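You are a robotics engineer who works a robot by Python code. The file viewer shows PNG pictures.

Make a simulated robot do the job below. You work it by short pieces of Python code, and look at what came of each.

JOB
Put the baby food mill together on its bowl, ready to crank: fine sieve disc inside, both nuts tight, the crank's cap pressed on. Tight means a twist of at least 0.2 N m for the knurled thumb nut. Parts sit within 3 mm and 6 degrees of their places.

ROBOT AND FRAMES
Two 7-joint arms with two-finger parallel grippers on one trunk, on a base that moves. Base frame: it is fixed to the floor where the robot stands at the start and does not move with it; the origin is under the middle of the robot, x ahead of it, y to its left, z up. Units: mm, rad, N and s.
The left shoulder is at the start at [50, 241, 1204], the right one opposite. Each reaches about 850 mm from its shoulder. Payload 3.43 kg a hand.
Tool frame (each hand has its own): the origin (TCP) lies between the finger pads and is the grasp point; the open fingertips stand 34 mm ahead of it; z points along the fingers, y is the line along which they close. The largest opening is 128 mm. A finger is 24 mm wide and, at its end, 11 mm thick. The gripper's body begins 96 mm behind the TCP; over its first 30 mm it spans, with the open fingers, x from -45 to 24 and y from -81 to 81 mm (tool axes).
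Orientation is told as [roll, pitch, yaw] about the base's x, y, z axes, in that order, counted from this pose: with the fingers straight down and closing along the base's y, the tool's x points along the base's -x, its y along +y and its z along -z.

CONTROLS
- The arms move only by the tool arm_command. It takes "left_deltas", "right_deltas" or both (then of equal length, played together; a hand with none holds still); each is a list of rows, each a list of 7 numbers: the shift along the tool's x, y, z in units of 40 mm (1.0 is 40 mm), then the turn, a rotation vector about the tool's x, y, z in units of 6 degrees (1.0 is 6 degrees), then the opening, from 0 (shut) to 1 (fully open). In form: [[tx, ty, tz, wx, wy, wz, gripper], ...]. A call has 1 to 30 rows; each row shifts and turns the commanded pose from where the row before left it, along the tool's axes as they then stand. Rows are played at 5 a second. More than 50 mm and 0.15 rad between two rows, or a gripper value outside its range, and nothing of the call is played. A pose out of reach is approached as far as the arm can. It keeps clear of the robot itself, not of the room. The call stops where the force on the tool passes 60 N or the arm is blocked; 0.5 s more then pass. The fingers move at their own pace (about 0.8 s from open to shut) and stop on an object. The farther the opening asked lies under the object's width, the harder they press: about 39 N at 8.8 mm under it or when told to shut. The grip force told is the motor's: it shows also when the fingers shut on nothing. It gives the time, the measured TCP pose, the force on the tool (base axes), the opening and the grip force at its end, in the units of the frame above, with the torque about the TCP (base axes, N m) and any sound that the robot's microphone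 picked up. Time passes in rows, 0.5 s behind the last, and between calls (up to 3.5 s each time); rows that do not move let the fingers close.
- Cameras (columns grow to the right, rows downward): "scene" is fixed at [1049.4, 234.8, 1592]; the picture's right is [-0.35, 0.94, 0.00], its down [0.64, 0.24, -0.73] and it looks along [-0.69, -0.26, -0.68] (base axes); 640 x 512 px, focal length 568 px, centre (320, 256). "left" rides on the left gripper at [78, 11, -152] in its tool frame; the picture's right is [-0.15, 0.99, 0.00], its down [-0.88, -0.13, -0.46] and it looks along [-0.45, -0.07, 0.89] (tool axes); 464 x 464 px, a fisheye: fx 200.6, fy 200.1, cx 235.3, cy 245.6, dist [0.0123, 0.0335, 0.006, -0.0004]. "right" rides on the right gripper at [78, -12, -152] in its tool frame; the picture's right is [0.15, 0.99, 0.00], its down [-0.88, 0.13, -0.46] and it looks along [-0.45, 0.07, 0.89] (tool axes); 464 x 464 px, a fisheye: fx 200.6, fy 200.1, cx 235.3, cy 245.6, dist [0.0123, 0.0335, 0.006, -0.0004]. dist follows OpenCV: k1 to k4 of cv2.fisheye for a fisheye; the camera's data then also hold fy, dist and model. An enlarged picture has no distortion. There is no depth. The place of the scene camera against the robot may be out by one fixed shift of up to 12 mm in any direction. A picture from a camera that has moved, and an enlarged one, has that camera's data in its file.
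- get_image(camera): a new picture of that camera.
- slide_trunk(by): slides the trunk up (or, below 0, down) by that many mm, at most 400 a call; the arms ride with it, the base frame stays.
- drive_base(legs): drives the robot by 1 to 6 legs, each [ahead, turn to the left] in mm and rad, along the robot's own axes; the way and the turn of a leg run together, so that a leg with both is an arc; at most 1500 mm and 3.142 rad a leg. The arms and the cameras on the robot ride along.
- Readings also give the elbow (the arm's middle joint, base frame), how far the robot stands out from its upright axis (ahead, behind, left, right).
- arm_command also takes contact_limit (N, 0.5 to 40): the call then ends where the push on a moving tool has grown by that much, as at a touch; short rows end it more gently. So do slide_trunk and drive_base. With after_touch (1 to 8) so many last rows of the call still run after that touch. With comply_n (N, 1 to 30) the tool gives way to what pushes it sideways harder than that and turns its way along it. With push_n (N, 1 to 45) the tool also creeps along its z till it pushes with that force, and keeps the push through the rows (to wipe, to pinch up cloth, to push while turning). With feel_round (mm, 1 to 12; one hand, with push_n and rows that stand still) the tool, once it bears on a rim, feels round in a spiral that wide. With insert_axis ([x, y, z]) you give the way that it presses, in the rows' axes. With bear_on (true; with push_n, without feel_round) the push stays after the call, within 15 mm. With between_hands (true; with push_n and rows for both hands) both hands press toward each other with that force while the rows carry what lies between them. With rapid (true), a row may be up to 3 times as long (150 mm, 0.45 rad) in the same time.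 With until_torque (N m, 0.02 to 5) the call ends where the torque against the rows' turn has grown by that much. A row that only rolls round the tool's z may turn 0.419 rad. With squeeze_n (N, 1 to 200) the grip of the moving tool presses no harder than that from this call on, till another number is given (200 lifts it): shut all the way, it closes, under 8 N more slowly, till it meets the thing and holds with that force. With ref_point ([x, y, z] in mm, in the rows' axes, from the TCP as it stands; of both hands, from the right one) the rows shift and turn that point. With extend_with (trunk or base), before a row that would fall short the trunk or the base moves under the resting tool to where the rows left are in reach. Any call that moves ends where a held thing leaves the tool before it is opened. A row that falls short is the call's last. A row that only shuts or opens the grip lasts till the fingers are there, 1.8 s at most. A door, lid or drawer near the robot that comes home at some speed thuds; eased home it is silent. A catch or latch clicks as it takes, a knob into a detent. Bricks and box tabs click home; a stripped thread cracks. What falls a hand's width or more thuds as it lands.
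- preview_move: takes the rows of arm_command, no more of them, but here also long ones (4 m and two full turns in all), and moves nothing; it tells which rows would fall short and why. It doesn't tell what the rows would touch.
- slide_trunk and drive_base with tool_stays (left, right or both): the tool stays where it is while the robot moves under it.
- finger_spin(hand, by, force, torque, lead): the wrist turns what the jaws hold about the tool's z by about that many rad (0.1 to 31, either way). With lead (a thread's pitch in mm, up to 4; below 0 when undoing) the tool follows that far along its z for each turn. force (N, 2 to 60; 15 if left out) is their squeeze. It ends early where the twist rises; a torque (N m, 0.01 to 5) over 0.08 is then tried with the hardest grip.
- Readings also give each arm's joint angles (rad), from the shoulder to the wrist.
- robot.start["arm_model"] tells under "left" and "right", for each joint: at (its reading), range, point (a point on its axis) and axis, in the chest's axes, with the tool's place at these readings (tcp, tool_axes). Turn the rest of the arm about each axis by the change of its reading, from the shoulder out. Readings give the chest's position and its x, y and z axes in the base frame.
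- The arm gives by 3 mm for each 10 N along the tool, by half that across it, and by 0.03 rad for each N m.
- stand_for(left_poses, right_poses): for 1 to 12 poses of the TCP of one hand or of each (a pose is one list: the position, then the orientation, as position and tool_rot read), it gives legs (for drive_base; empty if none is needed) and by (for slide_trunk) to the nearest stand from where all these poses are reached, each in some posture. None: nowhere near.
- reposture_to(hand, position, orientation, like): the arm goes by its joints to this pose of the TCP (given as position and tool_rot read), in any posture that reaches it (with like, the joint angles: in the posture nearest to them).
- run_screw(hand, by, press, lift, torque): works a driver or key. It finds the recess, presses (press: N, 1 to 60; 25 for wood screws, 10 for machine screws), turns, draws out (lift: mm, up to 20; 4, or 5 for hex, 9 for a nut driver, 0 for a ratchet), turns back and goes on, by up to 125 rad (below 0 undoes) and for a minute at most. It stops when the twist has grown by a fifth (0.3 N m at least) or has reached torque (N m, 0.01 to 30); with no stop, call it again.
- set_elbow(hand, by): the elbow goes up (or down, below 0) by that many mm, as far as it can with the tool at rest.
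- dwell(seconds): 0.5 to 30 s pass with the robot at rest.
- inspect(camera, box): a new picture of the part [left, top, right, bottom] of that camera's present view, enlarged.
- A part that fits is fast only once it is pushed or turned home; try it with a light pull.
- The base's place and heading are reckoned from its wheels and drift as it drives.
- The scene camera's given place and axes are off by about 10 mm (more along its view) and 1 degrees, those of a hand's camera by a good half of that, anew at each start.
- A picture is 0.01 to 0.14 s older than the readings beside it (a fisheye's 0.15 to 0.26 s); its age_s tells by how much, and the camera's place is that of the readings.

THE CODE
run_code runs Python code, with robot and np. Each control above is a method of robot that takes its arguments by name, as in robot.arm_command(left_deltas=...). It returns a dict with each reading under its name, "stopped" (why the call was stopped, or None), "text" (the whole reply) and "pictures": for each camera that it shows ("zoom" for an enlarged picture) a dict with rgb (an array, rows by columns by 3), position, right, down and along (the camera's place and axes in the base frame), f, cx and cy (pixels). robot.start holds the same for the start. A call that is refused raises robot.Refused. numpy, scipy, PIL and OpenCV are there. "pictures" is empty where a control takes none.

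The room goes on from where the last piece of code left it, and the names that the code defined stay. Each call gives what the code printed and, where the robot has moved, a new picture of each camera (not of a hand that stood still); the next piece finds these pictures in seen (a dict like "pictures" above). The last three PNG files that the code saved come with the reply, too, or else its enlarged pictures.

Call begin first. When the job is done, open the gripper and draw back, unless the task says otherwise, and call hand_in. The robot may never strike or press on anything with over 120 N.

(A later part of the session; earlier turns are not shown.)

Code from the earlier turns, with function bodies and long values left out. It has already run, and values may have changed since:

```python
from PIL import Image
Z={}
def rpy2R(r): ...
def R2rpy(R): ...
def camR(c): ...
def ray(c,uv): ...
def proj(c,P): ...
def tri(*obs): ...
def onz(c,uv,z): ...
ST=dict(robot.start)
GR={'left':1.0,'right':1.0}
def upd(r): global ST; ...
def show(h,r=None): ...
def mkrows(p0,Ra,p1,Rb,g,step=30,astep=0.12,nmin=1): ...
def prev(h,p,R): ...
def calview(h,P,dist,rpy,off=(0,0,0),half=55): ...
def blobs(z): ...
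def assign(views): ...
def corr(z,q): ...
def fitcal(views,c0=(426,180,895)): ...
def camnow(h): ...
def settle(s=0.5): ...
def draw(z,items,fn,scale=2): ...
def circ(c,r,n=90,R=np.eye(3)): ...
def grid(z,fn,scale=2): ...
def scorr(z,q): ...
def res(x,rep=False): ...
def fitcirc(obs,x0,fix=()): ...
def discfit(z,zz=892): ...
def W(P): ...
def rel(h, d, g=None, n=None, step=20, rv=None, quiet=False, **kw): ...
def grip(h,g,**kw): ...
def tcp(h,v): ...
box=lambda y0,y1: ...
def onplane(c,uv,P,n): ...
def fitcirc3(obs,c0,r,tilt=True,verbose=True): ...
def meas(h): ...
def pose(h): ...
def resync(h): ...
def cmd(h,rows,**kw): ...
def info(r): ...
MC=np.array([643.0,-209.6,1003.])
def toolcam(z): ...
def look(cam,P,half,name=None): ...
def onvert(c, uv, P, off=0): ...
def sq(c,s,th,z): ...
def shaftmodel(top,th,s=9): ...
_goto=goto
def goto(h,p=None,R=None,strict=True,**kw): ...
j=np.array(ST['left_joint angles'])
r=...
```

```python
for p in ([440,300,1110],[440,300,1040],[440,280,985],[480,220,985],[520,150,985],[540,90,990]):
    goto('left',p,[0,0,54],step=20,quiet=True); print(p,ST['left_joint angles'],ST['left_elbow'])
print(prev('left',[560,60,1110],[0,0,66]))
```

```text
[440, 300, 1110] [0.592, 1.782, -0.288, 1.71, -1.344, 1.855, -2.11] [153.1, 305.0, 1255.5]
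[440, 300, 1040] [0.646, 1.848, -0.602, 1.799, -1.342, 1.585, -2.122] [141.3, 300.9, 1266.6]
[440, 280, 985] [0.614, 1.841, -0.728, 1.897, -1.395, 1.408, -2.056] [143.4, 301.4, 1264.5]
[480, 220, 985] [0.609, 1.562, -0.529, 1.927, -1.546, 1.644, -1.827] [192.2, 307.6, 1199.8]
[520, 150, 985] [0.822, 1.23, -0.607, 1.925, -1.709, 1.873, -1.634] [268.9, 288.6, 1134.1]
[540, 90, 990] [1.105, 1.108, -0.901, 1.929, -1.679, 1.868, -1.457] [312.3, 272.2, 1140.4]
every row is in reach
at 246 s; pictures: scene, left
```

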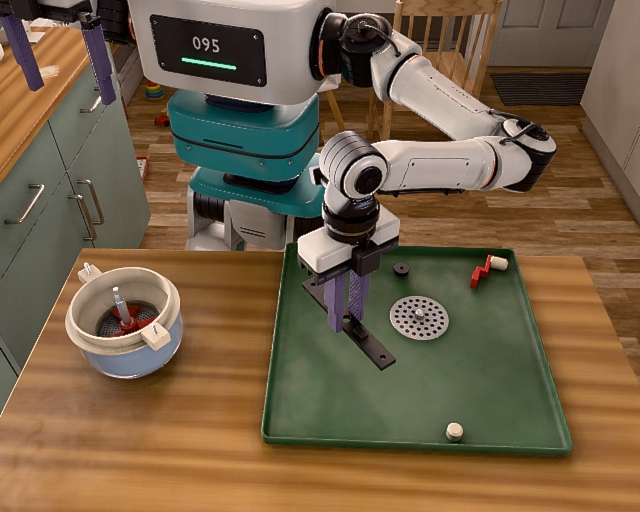

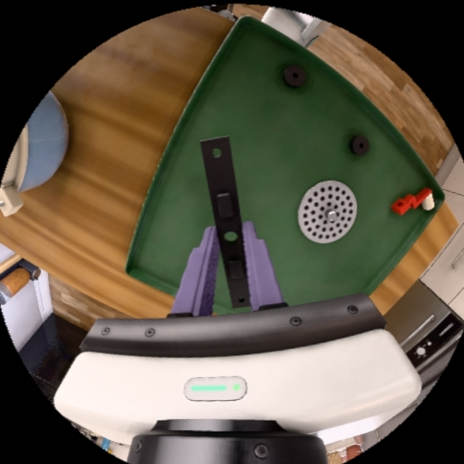

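```python
goto('left',[560,60,1105],[0,0,66.4],step=20); print(ST['left_joint angles'],ST['left_elbow'])
goto('left',[644.3,-209.8,1105],[0,0,66.4],step=20); print(ST['left_joint angles'],ST['left_elbow'])
goto('left',[644.3,-209.8,1068],[0,0,66.4],step=8); settle(); show('left')
z1=look('left',tcp('left',[84,0,35]),20,'bb1'); z2=look('left',tcp('left',[0,0,35]),20,'bb2'); zs=look('scene',MC+[0,0,20],75,'bb1s')
```

```text
left t 248.2 p [562.0, 60.5, 1105.4] rot [ 0.17  0.   66.29] F [1.0, 0.1, -0.9] T [0.0, 0.01, 0.0] op 25.8 gf 34.8 stop None
[1.733, 0.991, -1.328, 1.752, -1.407, 1.927, -1.18] [354.0, 244.7, 1237.2]
left t 251.7 p [643.4, -208.1, 1104.2] rot [ 0.06  0.   66.29] F [-0.6, 0.0, -0.8] T [-0.01, -0.03, 0.02] op 25.8 gf 34.2 stop None
[1.817, 0.159, -1.506, 1.133, -1.391, 1.766, -0.981] [467.9, 29.0, 1278.4]
left t 253.2 p [644.8, -209.5, 1068.8] rot [ 0.06  0.   66.29] F [0.2, 0.5, -1.0] T [0.03, 0.01, 0.0] op 25.8 gf 33.9 stop None
left t 253.7 p [644.4, -209.8, 1068.4] rot [ 0.06  0.   66.29] F [0.2, 0.2, -0.1] T [0.01, 0.0, 0.0] op 25.8 gf 33.8 stop None
at 254 s; pictures: scene, left, 310_zoom.png, 311_zoom.png, 312_zoom.png
```

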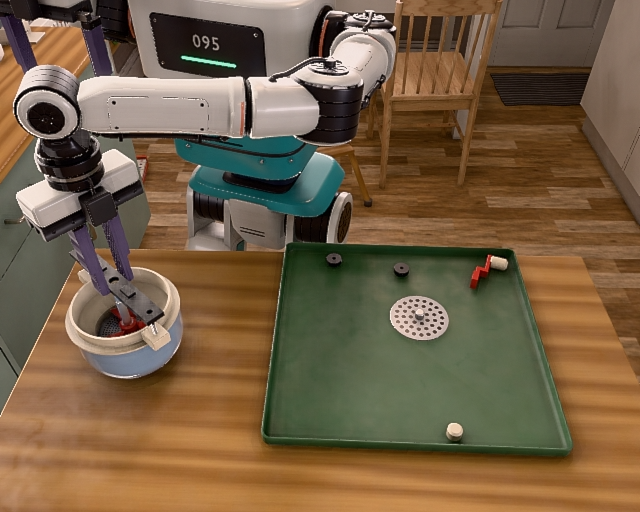

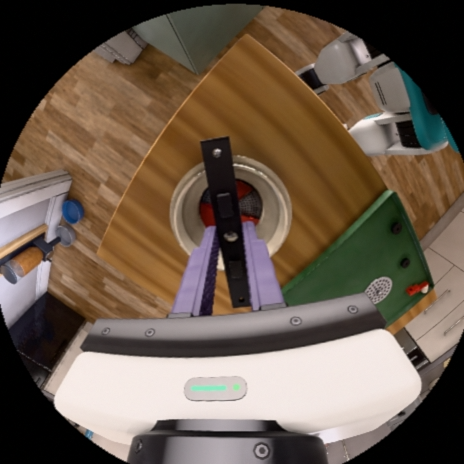

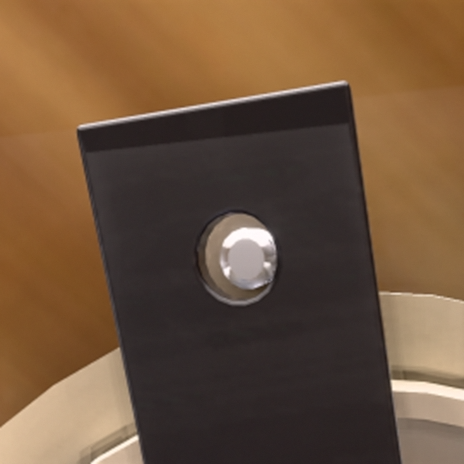

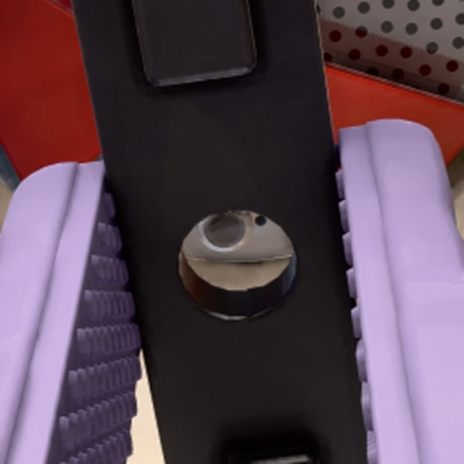

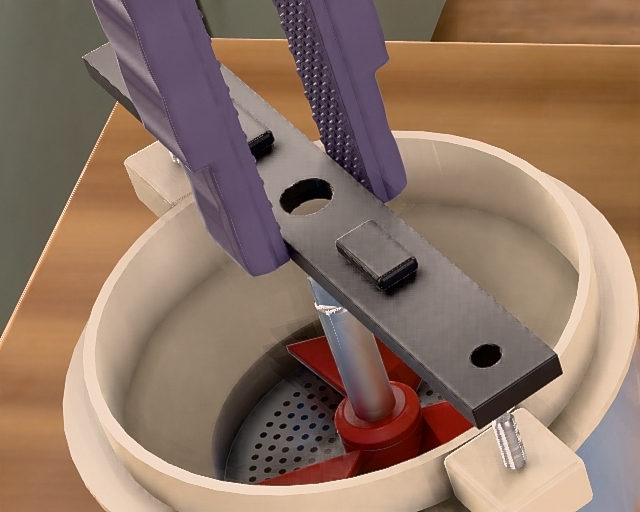

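```python
zt=pose('left')[0][2]
c1,c2=toolcam(Z['bb1']),toolcam(Z['bb2'])
print('near hole',onz(c1,(236.5,258),27),'stud',onz(c1,(243,259),zt-1019.5))
print('mid hole',onz(c2,(238,264),27),'shaft',onz(c2,(224,229),zt-1028))
zs=Z['bb1s']
# scene: same height scale for both, so compare through the vertical
for n,hole,tip,zz in[('far',(486,355),(504,417),1020),('mid',(307,196),(316,239),1028.5)]:
    a=onz(zs,hole,zt-27+0.5); b=onz(zs,tip,zz); print(n,a,b,pose('left')[1].T@(b-a))
```

```text
near hole [83.31 -0.   27.  ] stud [83.09 -1.07 48.7 ]
mid hole [-0.08  0.44 27.  ] shaft [-1.28 -1.58 40.2 ]
far [ 673.31 -133.65 1041.7 ] [ 675.22 -132.25 1020.  ] [-2.05 -1.19 21.7 ]
mid [ 639.31 -210.74 1041.7 ] [ 642.55 -209.52 1028.5 ] [-2.42 -2.48 13.2 ]
at 254 s; pictures: none, as the robot has not moved
```

```python
d=pose('left')[1]@np.array([-0.3,-1.15,0])
rel('left',[d[0],d[1],-3],step=1.5,contact_limit=2.5)
r=rel('left',[0,0,-8],step=1.0,contact_limit=2.5); settle()
z1=look('left',tcp('left',[84,0,35]),20,'bb1'); z2=look('left',tcp('left',[0,0,35]),20,'bb2'); zs=look('scene',MC+[0,0,20],75,'bb1s')
zt=pose('left')[0][2]; print(zt)
```

```text
left t 254.6 p [646.3, -210.4, 1065.5] rot [ 0.06  0.   66.29] F [0.3, -0.1, 0.0] T [0.01, 0.0, 0.0] op 25.8 gf 33.8 stop None
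left t 256.5 p [645.6, -209.8, 1057.8] rot [ 0.06  0.   66.29] F [-0.6, 0.0, -0.8] T [0.01, 0.02, 0.01] op 25.8 gf 33.8 stop None
1057.40625
at 257 s; pictures: scene, left, 317_zoom.png, 318_zoom.png, 319_zoom.png
```

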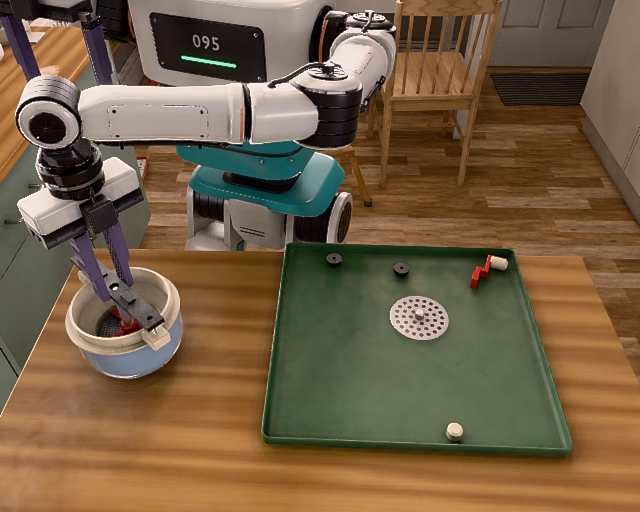

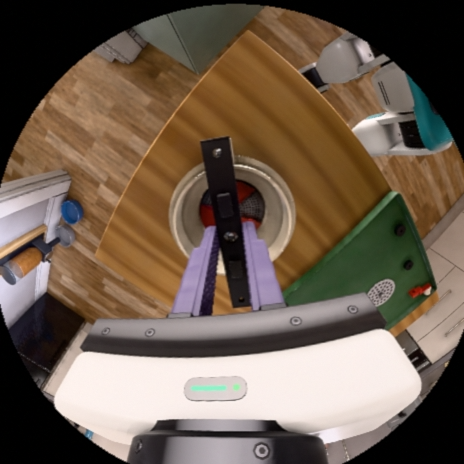

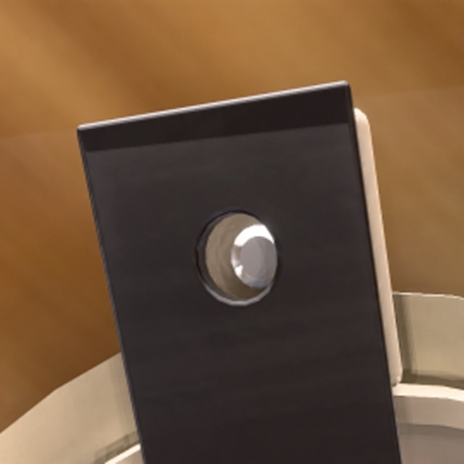

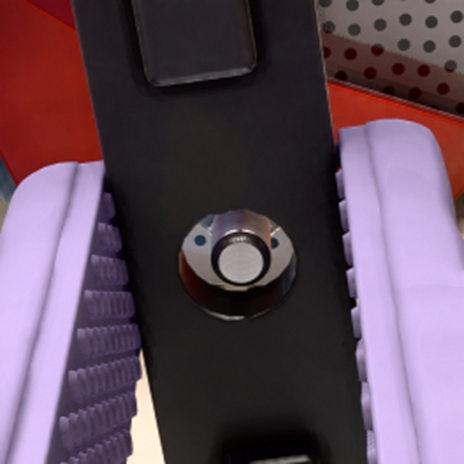

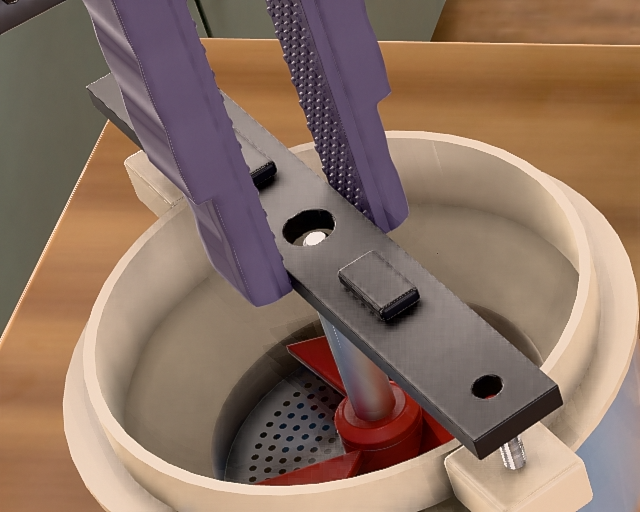

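```python
d=pose('left')[1]@np.array([0,0.8,0])
rel('left',[d[0],d[1],-1],step=1.0,contact_limit=2.5); settle()
z1=look('left',tcp('left',[84,0,35]),20,'bb1'); grid(z1,'a.png',1)
r=rel('left',[0,0,-24],step=1.0,contact_limit=2.5); settle(); show('left')
z1=look('left',tcp('left',[42,0,30]),60,'bb1'); grid(z1,'b.png',2); zs=look('scene',MC+[0,0,10],75,'bb1s'); grid(zs,'c.png',2)
zt=pose('left')[0][2]; print(zt)
```

```text
left t 257.6 p [645.3, -210.5, 1055.4] rot [ 0.06  0.   66.29] F [0.1, 0.2, 0.8] T [-0.02, 0.03, 0.0] op 25.8 gf 34.2 stop None
left t 263.4 p [643.5, -209.1, 1035.2] rot [ 0.    0.17 66.23] F [-0.2, 0.4, 0.8] T [-0.11, 0.04, -0.04] op 25.8 gf 33.6 stop stopped in row 24 (left hand): the force on the tool changed by as much as was asked; the commanded pose now lies on the row's line, as far along as the tool got
left t 263.9 p [643.5, -209.1, 1035.3] rot [ 0.    0.17 66.23] F [-0.2, 0.5, -0.1] T [-0.11, 0.07, -0.02] op 25.8 gf 33.9 stop None
1035.2
at 264 s; pictures: scene, left, a.png, b.png, c.png
```

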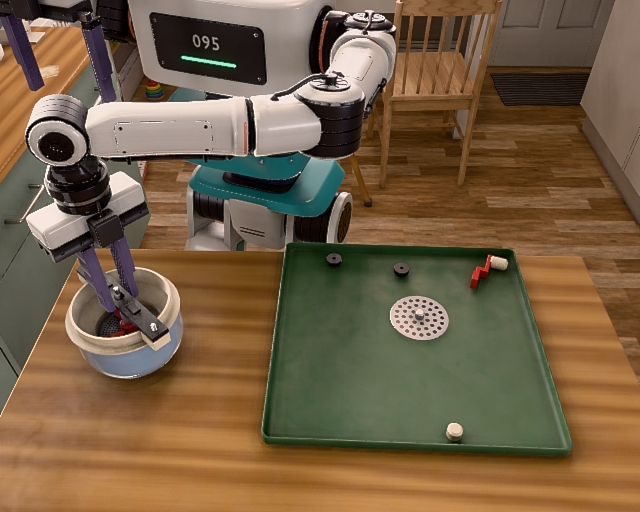

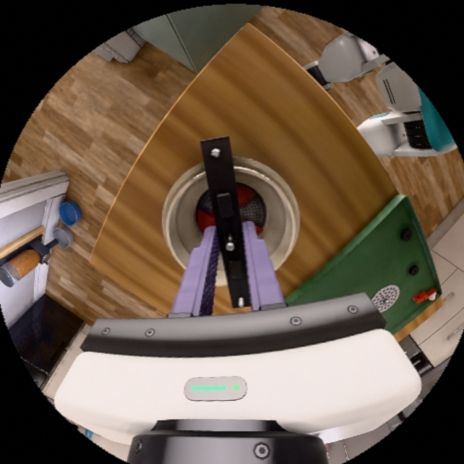

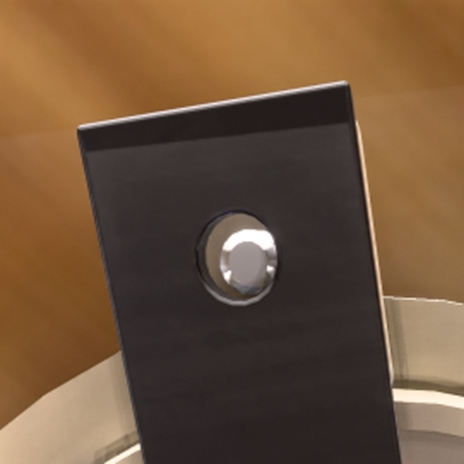

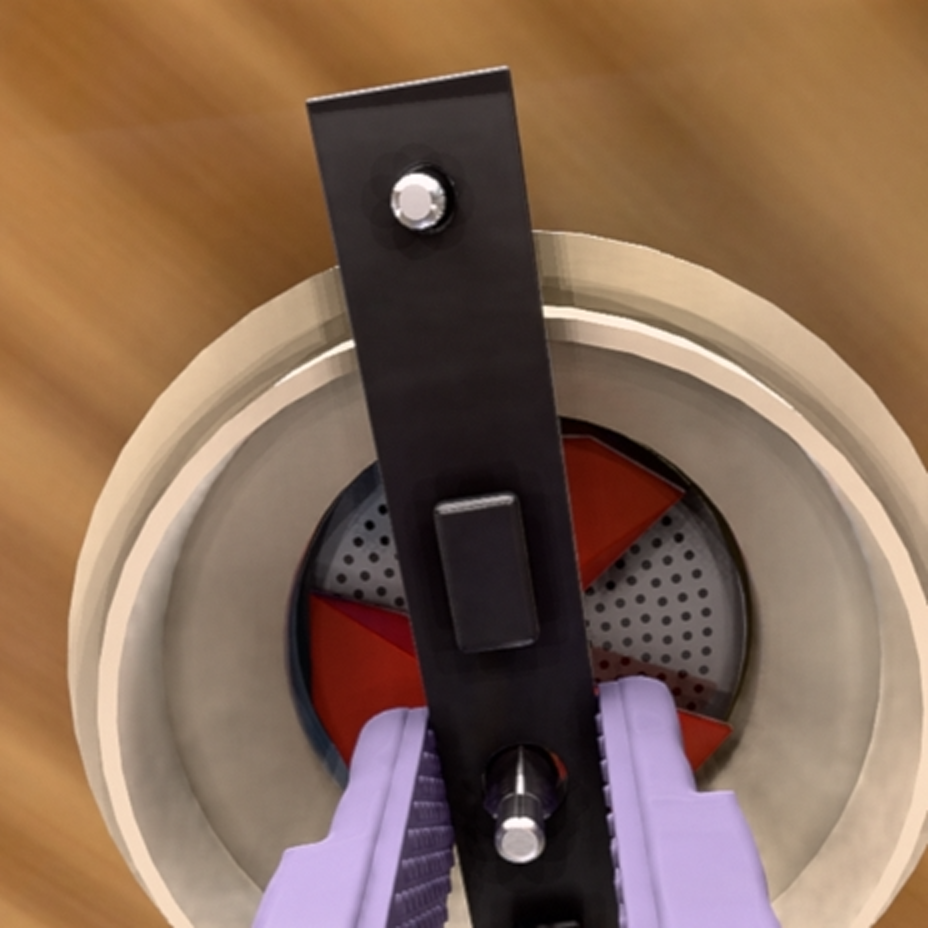

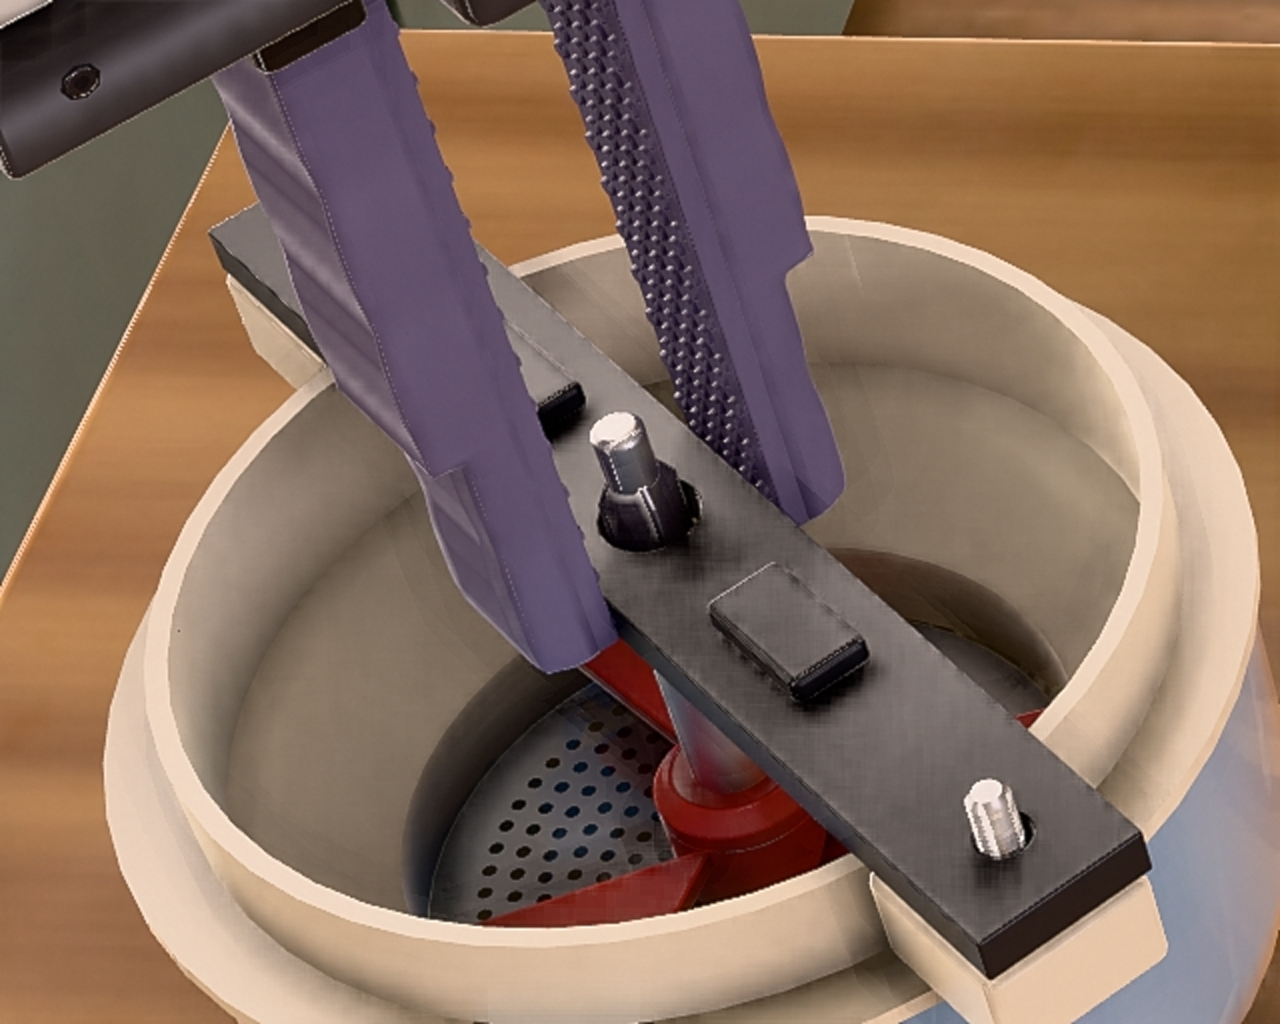

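```python
grip('left',0.32)
rel('left',[0,0,65],step=12); settle()
z=look('left',MC+[0,0,10],100,'m2'); grid(z,'a.png',2)
zs=look('scene',MC+[0,0,0],80,'m2s')
N1=onz(Z['nuts'],(174,93),900); N2=onz(Z['nuts'],(520,142),900); print(N1,N2)
print(tri((Z['nuts'],(174,93)),(Z['bowlL'],(375,133))))
goto('left',[500,40,1100],[0,0,66],g=0.35)
goto('left',[N1[0],N1[1],965],[0,0,66]); settle(); print(ST['left_joint angles'],ST['left_elbow'])
z=look('left',N1,25,'n1'); grid(z,'b.png',1)
```

```text
left t 264.9 p [643.9, -208.9, 1035.2] rot [ 0.    0.17 66.23] F [0.5, -0.3, -0.8] T [0.02, 0.04, 0.02] op 41.4 gf 0.1 stop None
left t 266.6 p [642.9, -209.8, 1100.5] rot [ 0.    0.17 66.23] F [0.0, -0.4, 0.1] T [0.0, 0.02, -0.01] op 41.4 gf 0.1 stop None
[354.37  12.26 900.  ] [338.85 131.62 900.  ]
(array([361.7 ,  15.33, 906.96]), array([0.75, 0.75]))
left t 269.5 p [498.5, 41.0, 1100.4] rot [-0.06 -0.11 66.29] F [0.0, 0.3, 0.5] T [-0.01, -0.02, 0.0] op 44.4 gf 0.0 stop None
left t 271.2 p [393.5, 20.4, 999.2] rot [ 0.11  0.11 66.23] F [-0.1, 0.0, 0.6] T [-0.01, 0.0, 0.0] op 44.4 gf 0.1 stop None
!! off by 52.6 0.3 ['left hand out of reach, approached as far as the arm can: row 6 (row 6: joint 4 at its end (1 is at the shoulder); short by 25.0 mm and 0.0 rad)', "left joints allow a turn about the tool's z of: [2.094, -3.665]", 'trunk travel left (down, up): [-373.0, 28.0]']
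Traceback (most recent call last):
  File "code56", line 9, in <module>
    goto('left',[N1[0],N1[1],965],[0,0,66]); settle(); print(ST['left_joint angles'],ST['left_elbow'])
    ~~~~^^^^^^^^^^^^^^^^^^^^^^^^^^^^^^^^^^^
  File "code48", line 6, in goto
    if strict and 'out of reach' in r['text']: raise RuntimeError('fell short')
                                               ^^^^^^^^^^^^^^^^^^^^^^^^^^^^^^^^
RuntimeError: fell short
at 271 s; pictures: scene, left, a.png
```

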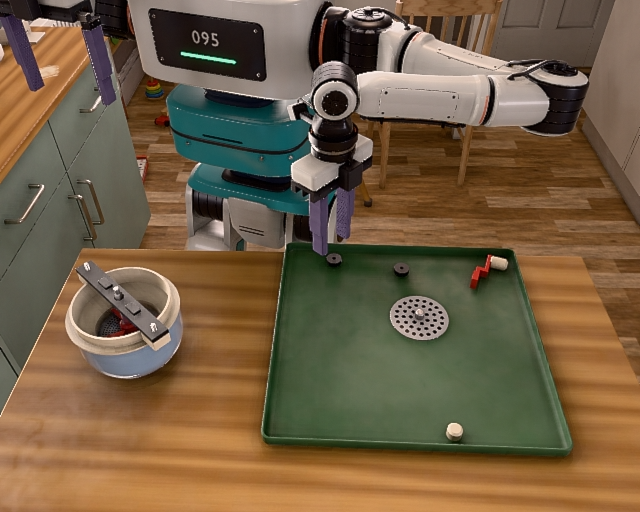

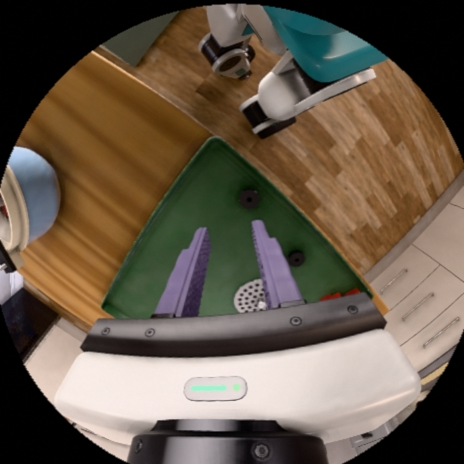

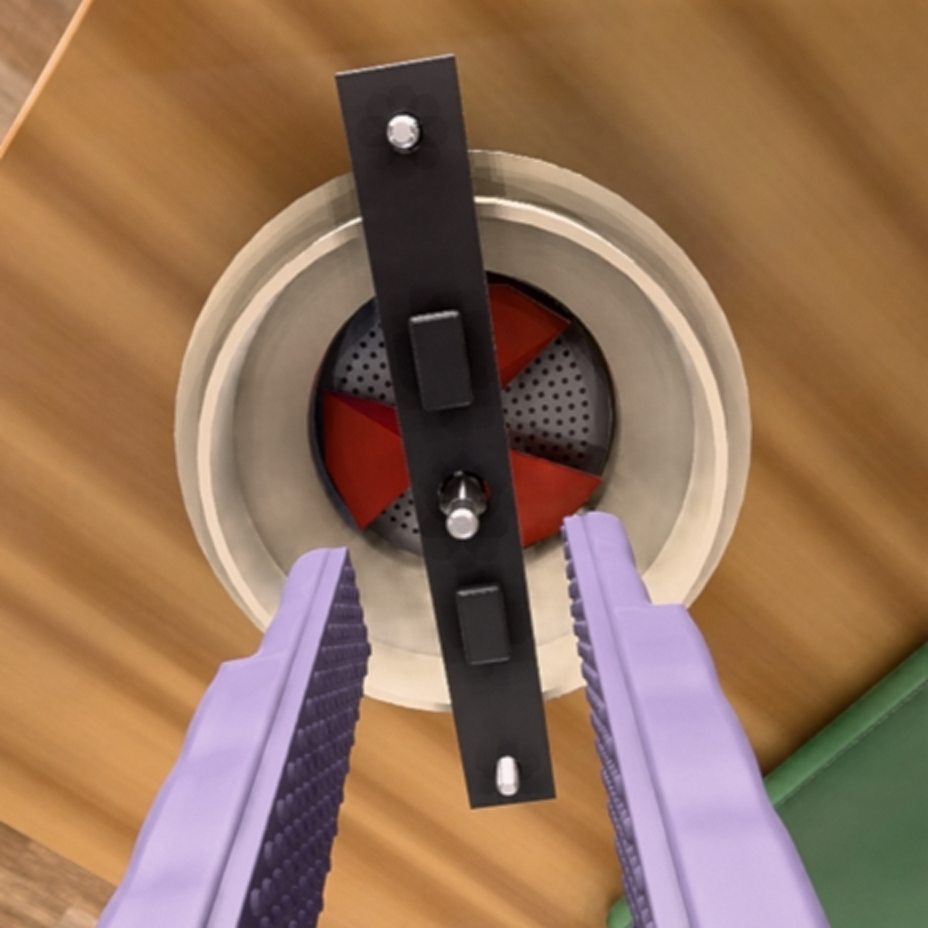

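```python
print(ST['left_joint angles'])
goto('left',[420,110,1000],[0,0,66]); settle()
z=look('left',N2,25,'n2'); grid(z,'a.png',1)
z=look('left',N1,25,'n1'); grid(z,'b.png',1)
print(prev('left',[N2[0],N2[1],925],[0,0,66]))
print(prev('right',[N1[0],N1[1],925],[0,0,0]))
print(prev('right',[609,-286,1050],[0,0,0]))
```

```text
[1.597, 1.304, -1.464, 2.515, -1.461, 1.644, -0.764]
left t 272.4 p [419.7, 110.6, 1002.1] rot [ 0.06  0.17 65.66] F [-0.2, 0.1, 0.5] T [0.02, -0.01, 0.0] op 44.4 gf 0.1 stop None
left hand would fall short: row 2 (row 2: joint 4 at its end (1 is at the shoulder); short by 20.0 mm and 0.0 rad; the last pose is in reach with the trunk moved by -150.0 mm; with extend_with the robot looks for a place from which the rows are in reach)
right hand would fall short: row 7, 8, 9 (row 7: the arm would meet the robot's body; short by 44.0 mm and 0.0 rad; no clear posture reaches the last pose from here; it does with the tool turned by [0.524, 0.0, 0.0] rad about the base axes; with extend_with the robot looks for a place from which the rows are in reach)
every row is in reach
at 273 s; pictures: scene, left, a.png, b.png
```

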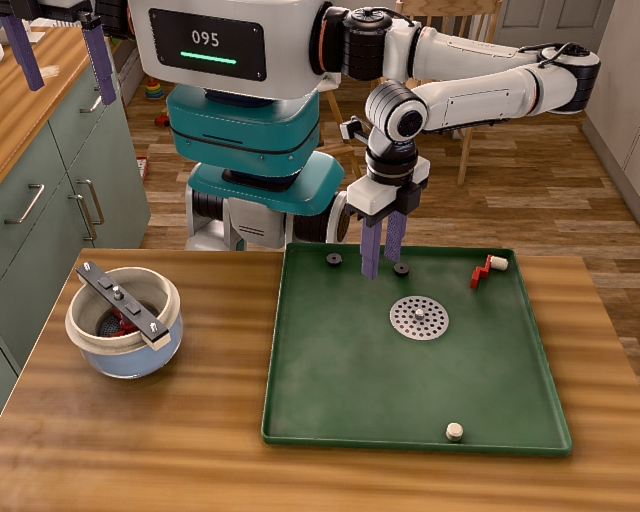

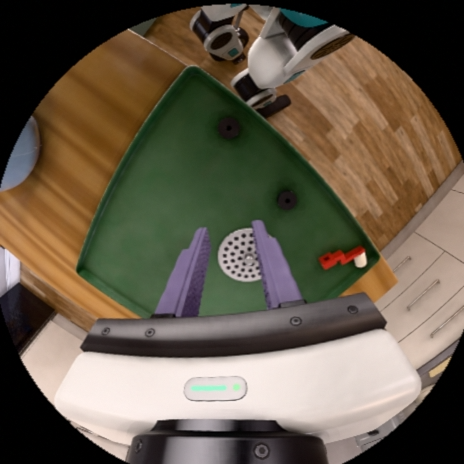

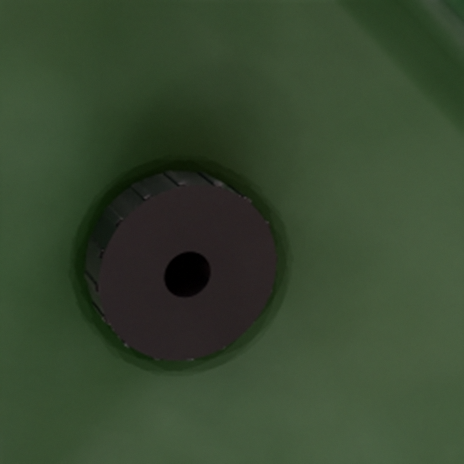

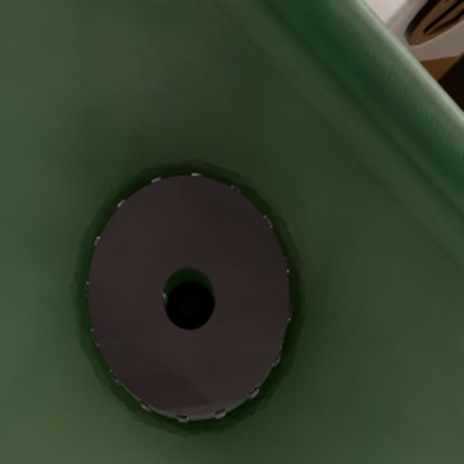

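```python
N1=tri((Z['nuts'],(174,93)),(Z['n1'],(190,305))); N2=tri((Z['nuts'],(520,142)),(Z['n2'],(187,274))); print(N1,N2); N1=N1[0];N2=N2[0]
print(fitcirc([(Z['n1'],[(89,295),(291,295),(192,175),(190,416)])],np.r_[N1,12],fix=(2,)),fitcirc([(Z['n2'],[(99,285),(277,265),(187,185),(187,359)])],np.r_[N2,12],fix=(2,)))
print(onz(Z['n2'],(164,275),N2[2])-onz(Z['n2'],(211,273),N2[2]))
def tilted(Ptip,yaw,pitch):
    R=rpy2R(np.radians([0,pitch,yaw])); return np.array(Ptip)-R@np.array([0,0,34.]),R
for N,yaw in((N1,10),(N2,38)):
    for pit in(12,16,20):
        p,R=tilted([N[0],N[1],890.5+12*np.sin(np.radians(pit))],yaw,pit); print(pit,p,prev('left',p,R)[:150])
```

```text
(array([362.7 ,  15.11, 908.16]), array([0.18, 0.18])) (array([345.66, 131.86, 905.84]), array([0.87, 0.87]))
(array([362.29,  14.75, 908.16,  12.71]), 0.01) (array([345.98, 131.09, 905.84,  12.8 ]), 0.03)
[ 5.9  -3.39  0.  ]
12 [369.66  16.34 926.25] every row is in reach
16 [371.93  16.74 926.49] every row is in reach
20 [374.15  17.13 926.55] every row is in reach
12 [351.23 136.21 926.25] every row is in reach
16 [353.05 137.63 926.49] every row is in reach
20 [354.83 139.02 926.55] every row is in reach
at 273 s; pictures: scene
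```

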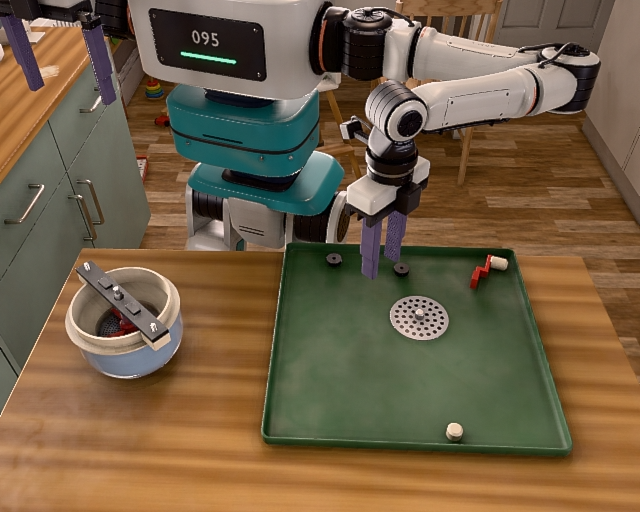

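```python
N1=np.array([362.0,14.7,907]); N2=np.array([346.0,131.3,907])
p,R=tilted([N1[0]-1.3,N1[1]-0.2,893.5],10,12)
goto('left',p+[30,20,70],R,g=0.31)
goto('left',p+[0,0,25],R,step=10); settle()
z=look('left',N1,30,'n1b'); print(onz(z,(232,232),907)); draw(z,[circ(N1,13)],'a.png',1)
goto('left',p,R,step=3,contact_limit=3); settle()
z=look('left',N1,30,'n1c'); draw(z,[circ(N1,13)],'b.png',1)
```

```text
left t 275.1 p [397.0, 34.7, 998.2] rot [ 0.46 12.15  9.91] F [-0.4, -0.1, -0.3] T [0.0, 0.03, 0.01] op 39.4 gf 0.0 stop None
left t 276.7 p [368.3, 12.7, 953.6] rot [-0.06 11.86  9.91] F [0.2, -0.3, -0.4] T [0.02, -0.03, 0.0] op 39.4 gf 0.1 stop None
[361.36  13.99 907.  ]
left t 279.3 p [367.8, 15.2, 926.9] rot [-0.06 11.97 10.03] F [0.1, 0.0, 0.5] T [-0.02, -0.03, 0.04] op 39.4 gf 0.0 stop None
at 280 s; pictures: scene, left, a.png, b.png
```

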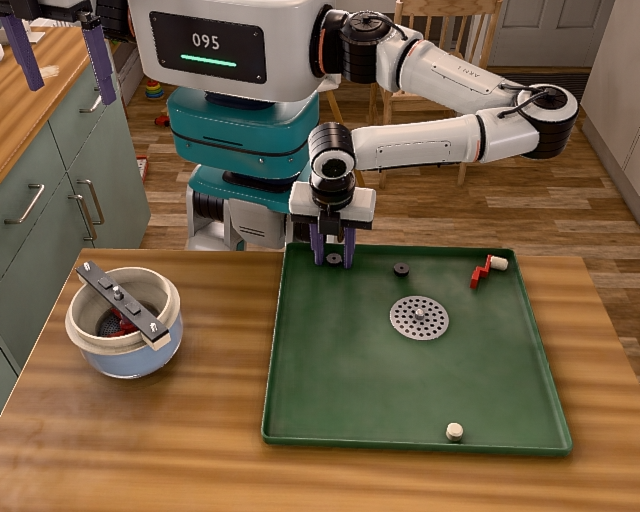

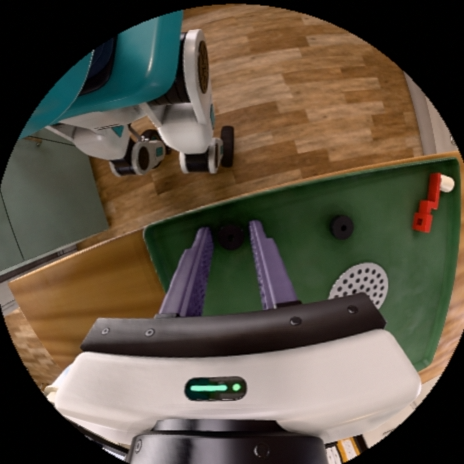

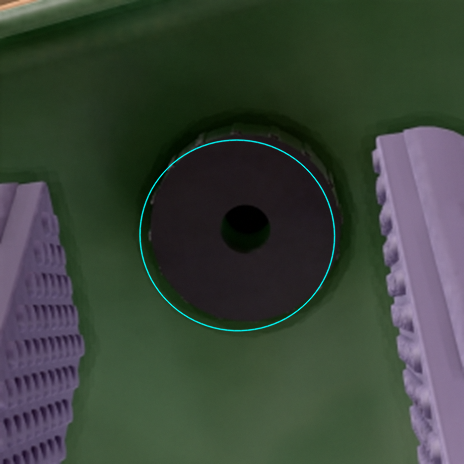

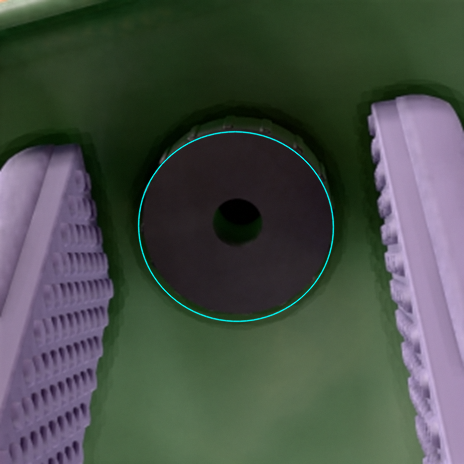

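```python
grip('left',0.0,squeeze_n=20); settle(); show('left')
rel('left',[10,0,55],step=8)
zs=look('scene',tcp('left',[0,0,28]),30,'n1s')
print(prev('right',[455,-190,925],[0,0,0]))
p1=np.array([460,-190,982.])
goto('left',[440,-60,985],R,step=20); goto('left',p1,R,step=20)
goto('left',p1+[0,0,-48],R,step=8)
r=rel('left',[0,0,-18],step=1.2,contact_limit=2.5); settle(); show('left')
```

```text
left t 281.2 p [367.9, 15.1, 927.2] rot [-0.06 11.86 10.03] F [-0.2, -0.4, 0.2] T [0.02, 0.01, 0.01] op 24.9 gf 18.1 stop None
left t 281.7 p [367.9, 15.1, 927.2] rot [-0.06 11.86 10.03] F [0.3, -1.0, 0.0] T [0.02, 0.01, 0.02] op 24.9 gf 18.0 stop None
left t 283.6 p [378.2, 15.8, 981.8] rot [-0.06 11.86 10.03] F [0.1, 0.3, 0.0] T [0.01, 0.03, 0.0] op 24.9 gf 18.2 stop None
every row is in reach
left t 285.0 p [439.4, -62.8, 987.5] rot [-0.06 11.97 10.03] F [-0.2, -0.2, 0.2] T [0.02, -0.03, 0.03] op 24.9 gf 17.9 stop None
left t 286.8 p [459.6, -191.3, 980.5] rot [ 0.06 11.86 10.03] F [0.6, -0.2, 0.3] T [-0.06, 0.01, -0.02] op 24.9 gf 17.8 stop None
left t 288.3 p [459.3, -191.2, 935.0] rot [-0.06 11.97 10.03] F [-0.1, 0.8, 0.0] T [0.01, 0.01, 0.0] op 24.9 gf 17.5 stop None
left t 290.9 p [458.8, -189.8, 923.1] rot [-0.06 11.86 10.03] F [0.5, 0.2, 0.6] T [-0.01, -0.02, 0.02] op 24.9 gf 18.1 stop stopped in row 11 (left hand): the force on the tool changed by as much as was asked; the commanded pose now lies on the row's line, as far along as the tool got
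left t 291.4 p [458.8, -189.8, 923.1] rot [-0.06 11.86 10.03] F [1.1, -1.1, -0.4] T [-0.01, 0.03, 0.03] op 24.9 gf 17.8 stop None
at 291 s; pictures: scene, left, 363_zoom.png
```

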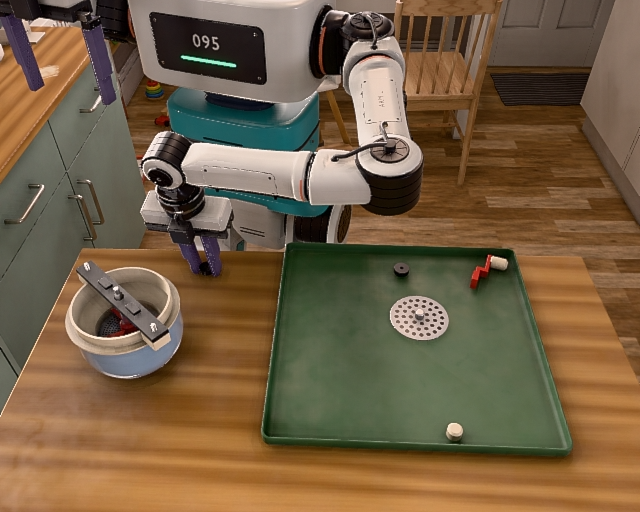

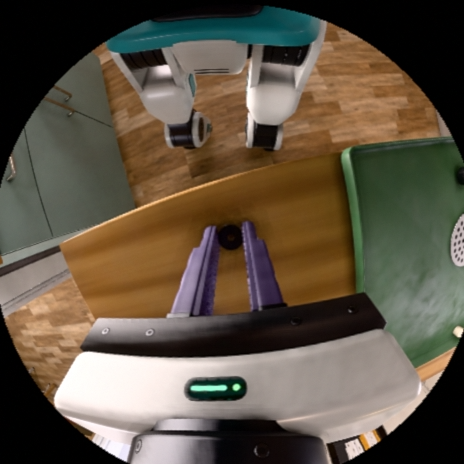

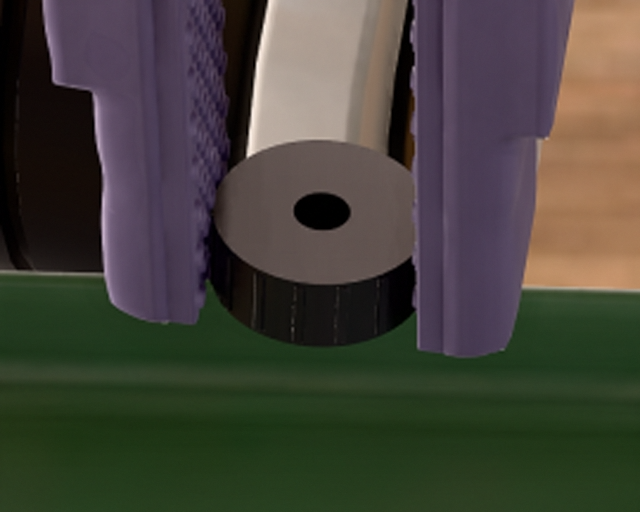

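```python
grip('left',0.3)
N1=tcp('left',[0,0,30]); N1[2]=897; print(N1)
rel('left',[0,0,70],step=12)
goto('left',[460,40,1000],[0,12,25])
p,R=tilted([N2[0]-2.5,N2[1]-1.2,893.5],25,12)
goto('left',p+[20,10,50],R,g=0.31)
goto('left',p+[0,0,25],R,step=10); settle()
z=look('left',N2,30,'n2b'); draw(z,[circ(N2*[1,1,0]+[-1.5,-0.5,902],12.8)],'a.png',1)
goto('left',p,R,step=3,contact_limit=3); settle()
z=look('left',N2,30,'n2c'); draw(z,[circ(N2*[1,1,0]+[-1.5,-0.5,902],12.8)],'b.png',1); print(ST['left_joint angles'])
```

```text
left t 292.4 p [458.9, -190.2, 923.1] rot [-0.06 11.86 10.03] F [-0.2, -0.3, 1.0] T [-0.01, -0.02, 0.01] op 38.2 gf 0.1 stop None
[ 453.45 -191.27  897.  ]
left t 294.0 p [460.1, -189.6, 992.8] rot [-0.17 11.86 10.03] F [0.0, -0.5, -0.2] T [-0.01, 0.0, 0.01] op 38.2 gf 0.1 stop None
left t 296.1 p [461.7, 39.7, 999.3] rot [-0.11 12.15 24.81] F [-0.6, -0.3, 0.3] T [-0.03, -0.02, 0.0] op 38.2 gf 0.1 stop None
left t 297.7 p [369.1, 142.0, 978.2] rot [ 0.11 11.75 24.87] F [-0.2, -0.3, 0.0] T [-0.04, 0.0, -0.02] op 40.3 gf 0.0 stop None
left t 298.9 p [350.5, 131.9, 952.7] rot [ 0.23 11.75 24.87] F [-0.2, -0.1, -0.4] T [0.0, 0.02, -0.02] op 40.3 gf 0.0 stop None
left t 301.5 p [350.2, 133.5, 928.4] rot [ 0.23 11.86 24.87] F [-0.2, -0.3, -0.4] T [-0.01, 0.01, -0.03] op 40.3 gf 0.0 stop None
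[1.353, 1.733, -1.534, 2.342, -1.492, 1.525, -2.105]
at 302 s; pictures: scene, left, a.png, b.png
```

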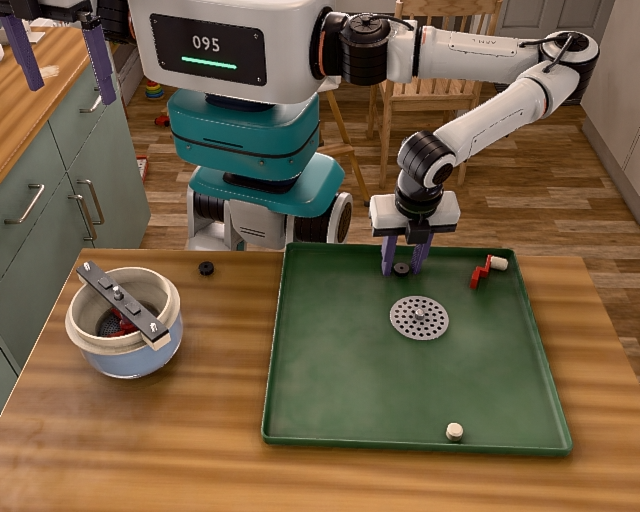

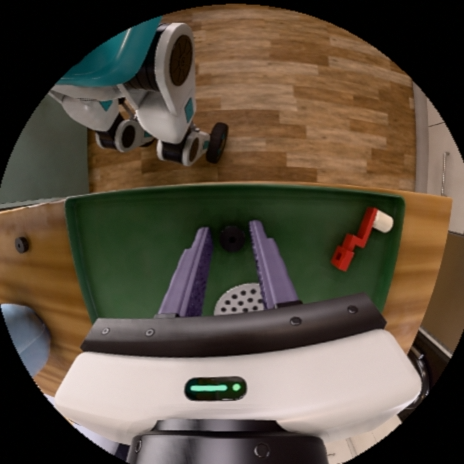

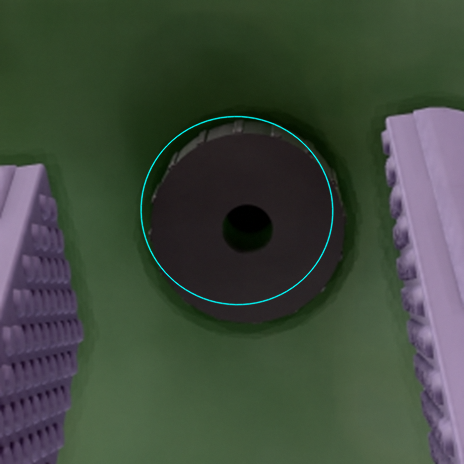

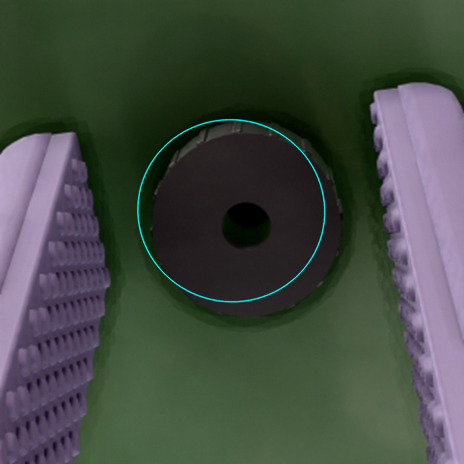

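```python
d=pose('left')[1]@np.array([0,1.5,0]); rel('left',d,quiet=True)
grip('left',0.0,squeeze_n=20); settle(); z0=pose('left')[0][2]
rel('left',[0,0,35],step=8)
goto('left',[490,60,z0+35],R,step=20); print(ST['left_joint angles'])
rel('left',[0,0,-27],step=8)
r=rel('left',[0,0,-14],step=1.2,contact_limit=2.5); settle(); show('left')
grip('left',0.3)
N2=tcp('left',[-2,0,28]); N2[2]=901.5; print(N2)
rel('left',[0,0,40],step=10)
goto('left',[N2[0],N2[1],960],[0,0,66]); settle()
z=look('left',N2,30,'n2d'); draw(z,[circ(N2,12.8)],'a.png',1)
```

```text
left t 304.1 p [348.2, 133.7, 928.8] rot [ 0.11 11.75 24.87] F [0.3, 0.4, -0.1] T [0.03, 0.02, -0.02] op 23.4 gf 18.8 stop None
left t 306.1 p [350.7, 134.3, 963.0] rot [ 0.11 12.38 24.87] F [-0.7, 1.6, -0.9] T [0.02, -0.01, 0.01] op 23.4 gf 18.8 stop None
left t 308.2 p [490.5, 60.0, 961.2] rot [ 0.23 12.38 24.87] F [-0.4, -0.3, -0.1] T [0.02, -0.03, 0.02] op 23.4 gf 18.9 stop None
[1.426, 1.171, -1.447, 1.948, -1.424, 1.662, -1.92]
left t 309.3 p [491.5, 60.3, 935.8] rot [ 0.23 12.38 24.87] F [0.1, 0.8, -0.2] T [0.01, -0.03, 0.01] op 23.4 gf 19.3 stop None
left t 311.7 p [489.8, 60.0, 928.6] rot [ 0.23 12.38 24.87] F [0.2, -0.1, 0.2] T [0.02, -0.02, 0.0] op 23.4 gf 18.5 stop stopped in row 10 (left hand): the force on the tool changed by as much as was asked; the commanded pose now lies on the row's line, as far along as the tool got
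left t 312.2 p [489.8, 60.0, 928.6] rot [ 0.11 12.38 24.87] F [0.3, 0.1, -0.6] T [0.0, 0.0, 0.0] op 23.4 gf 19.2 stop None
left t 313.2 p [489.7, 60.1, 928.6] rot [ 0.23 12.38 24.87] F [0.8, 0.3, -0.1] T [0.0, 0.02, 0.0] op 38.7 gf 0.0 stop None
[486.67  58.44 901.5 ]
left t 314.5 p [489.7, 58.8, 969.3] rot [ 0.11 12.38 24.87] F [-0.2, -0.4, 0.0] T [0.02, -0.01, 0.0] op 38.7 gf 0.0 stop None
left t 316.3 p [486.8, 59.9, 958.2] rot [-0.06 -0.06 66.12] F [-0.5, 0.8, 0.8] T [0.04, 0.0, 0.0] op 38.7 gf 0.0 stop None
at 317 s; pictures: scene, left, a.png
```

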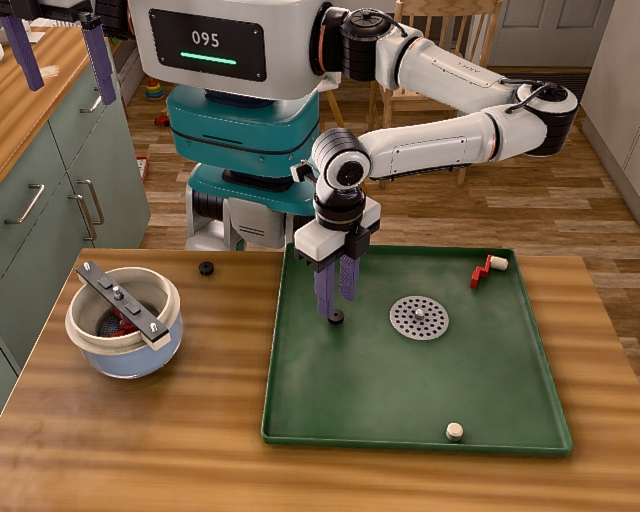

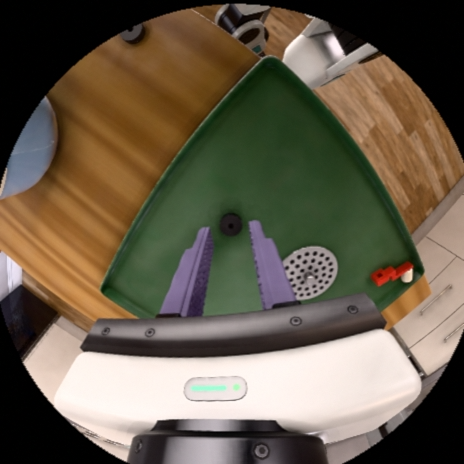

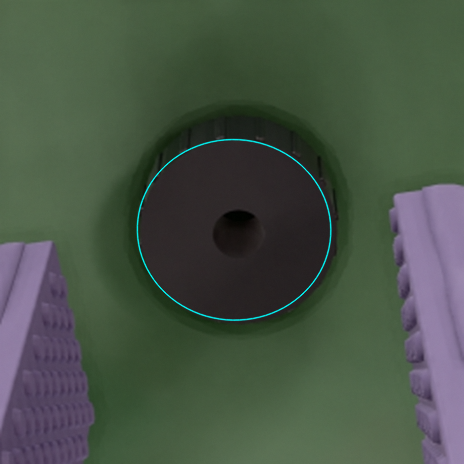

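```python
def roll(h,deg,g=None,per=20,**kw):
    n=int(np.ceil(abs(deg)/per)); return cmd(h,[[0,0,0,0,0,deg/n/6,GR[h] if g is None else g]]*n,**kw)
def holecentre(z,guess,rad=45):
    # centre of the nut's top face from its dark outline
    return None
goto('left',[N2[0],N2[1]+0.3,926],[0,0,66],step=4,g=0.33,contact_limit=3); settle()
V=[look('left',N2,22)]
for i in range(2):
    roll('left',-90); settle(); V.append(look('left',N2,22)); show('left')
Image.fromarray(np.hstack([np.clip(v['rgb'].astype(float)*2.2,0,255).astype(np.uint8) for v in V])).save('a.png'); print(ST['left_joint angles'])
```

```text
left t 319.1 p [486.3, 58.7, 926.4] rot [-0.17  0.   65.95] F [0.8, -0.1, -0.6] T [0.02, 0.02, -0.02] op 42.7 gf 0.1 stop None
left t 321.5 p [486.9, 59.7, 926.9] rot [ -0.17   0.23 156.42] F [-0.4, -1.4, -1.1] T [0.01, 0.02, 0.02] op 42.7 gf 0.0 stop None
left t 323.4 p [487.0, 57.8, 925.0] rot [   0.11    0.23 -113.85] F [-1.8, 0.4, 0.5] T [-0.01, 0.0, 0.0] op 42.7 gf 0.1 stop None
[1.258, 1.229, -1.389, 2.154, -1.724, 1.532, 2.077]
at 323 s; pictures: scene, left, a.png
```

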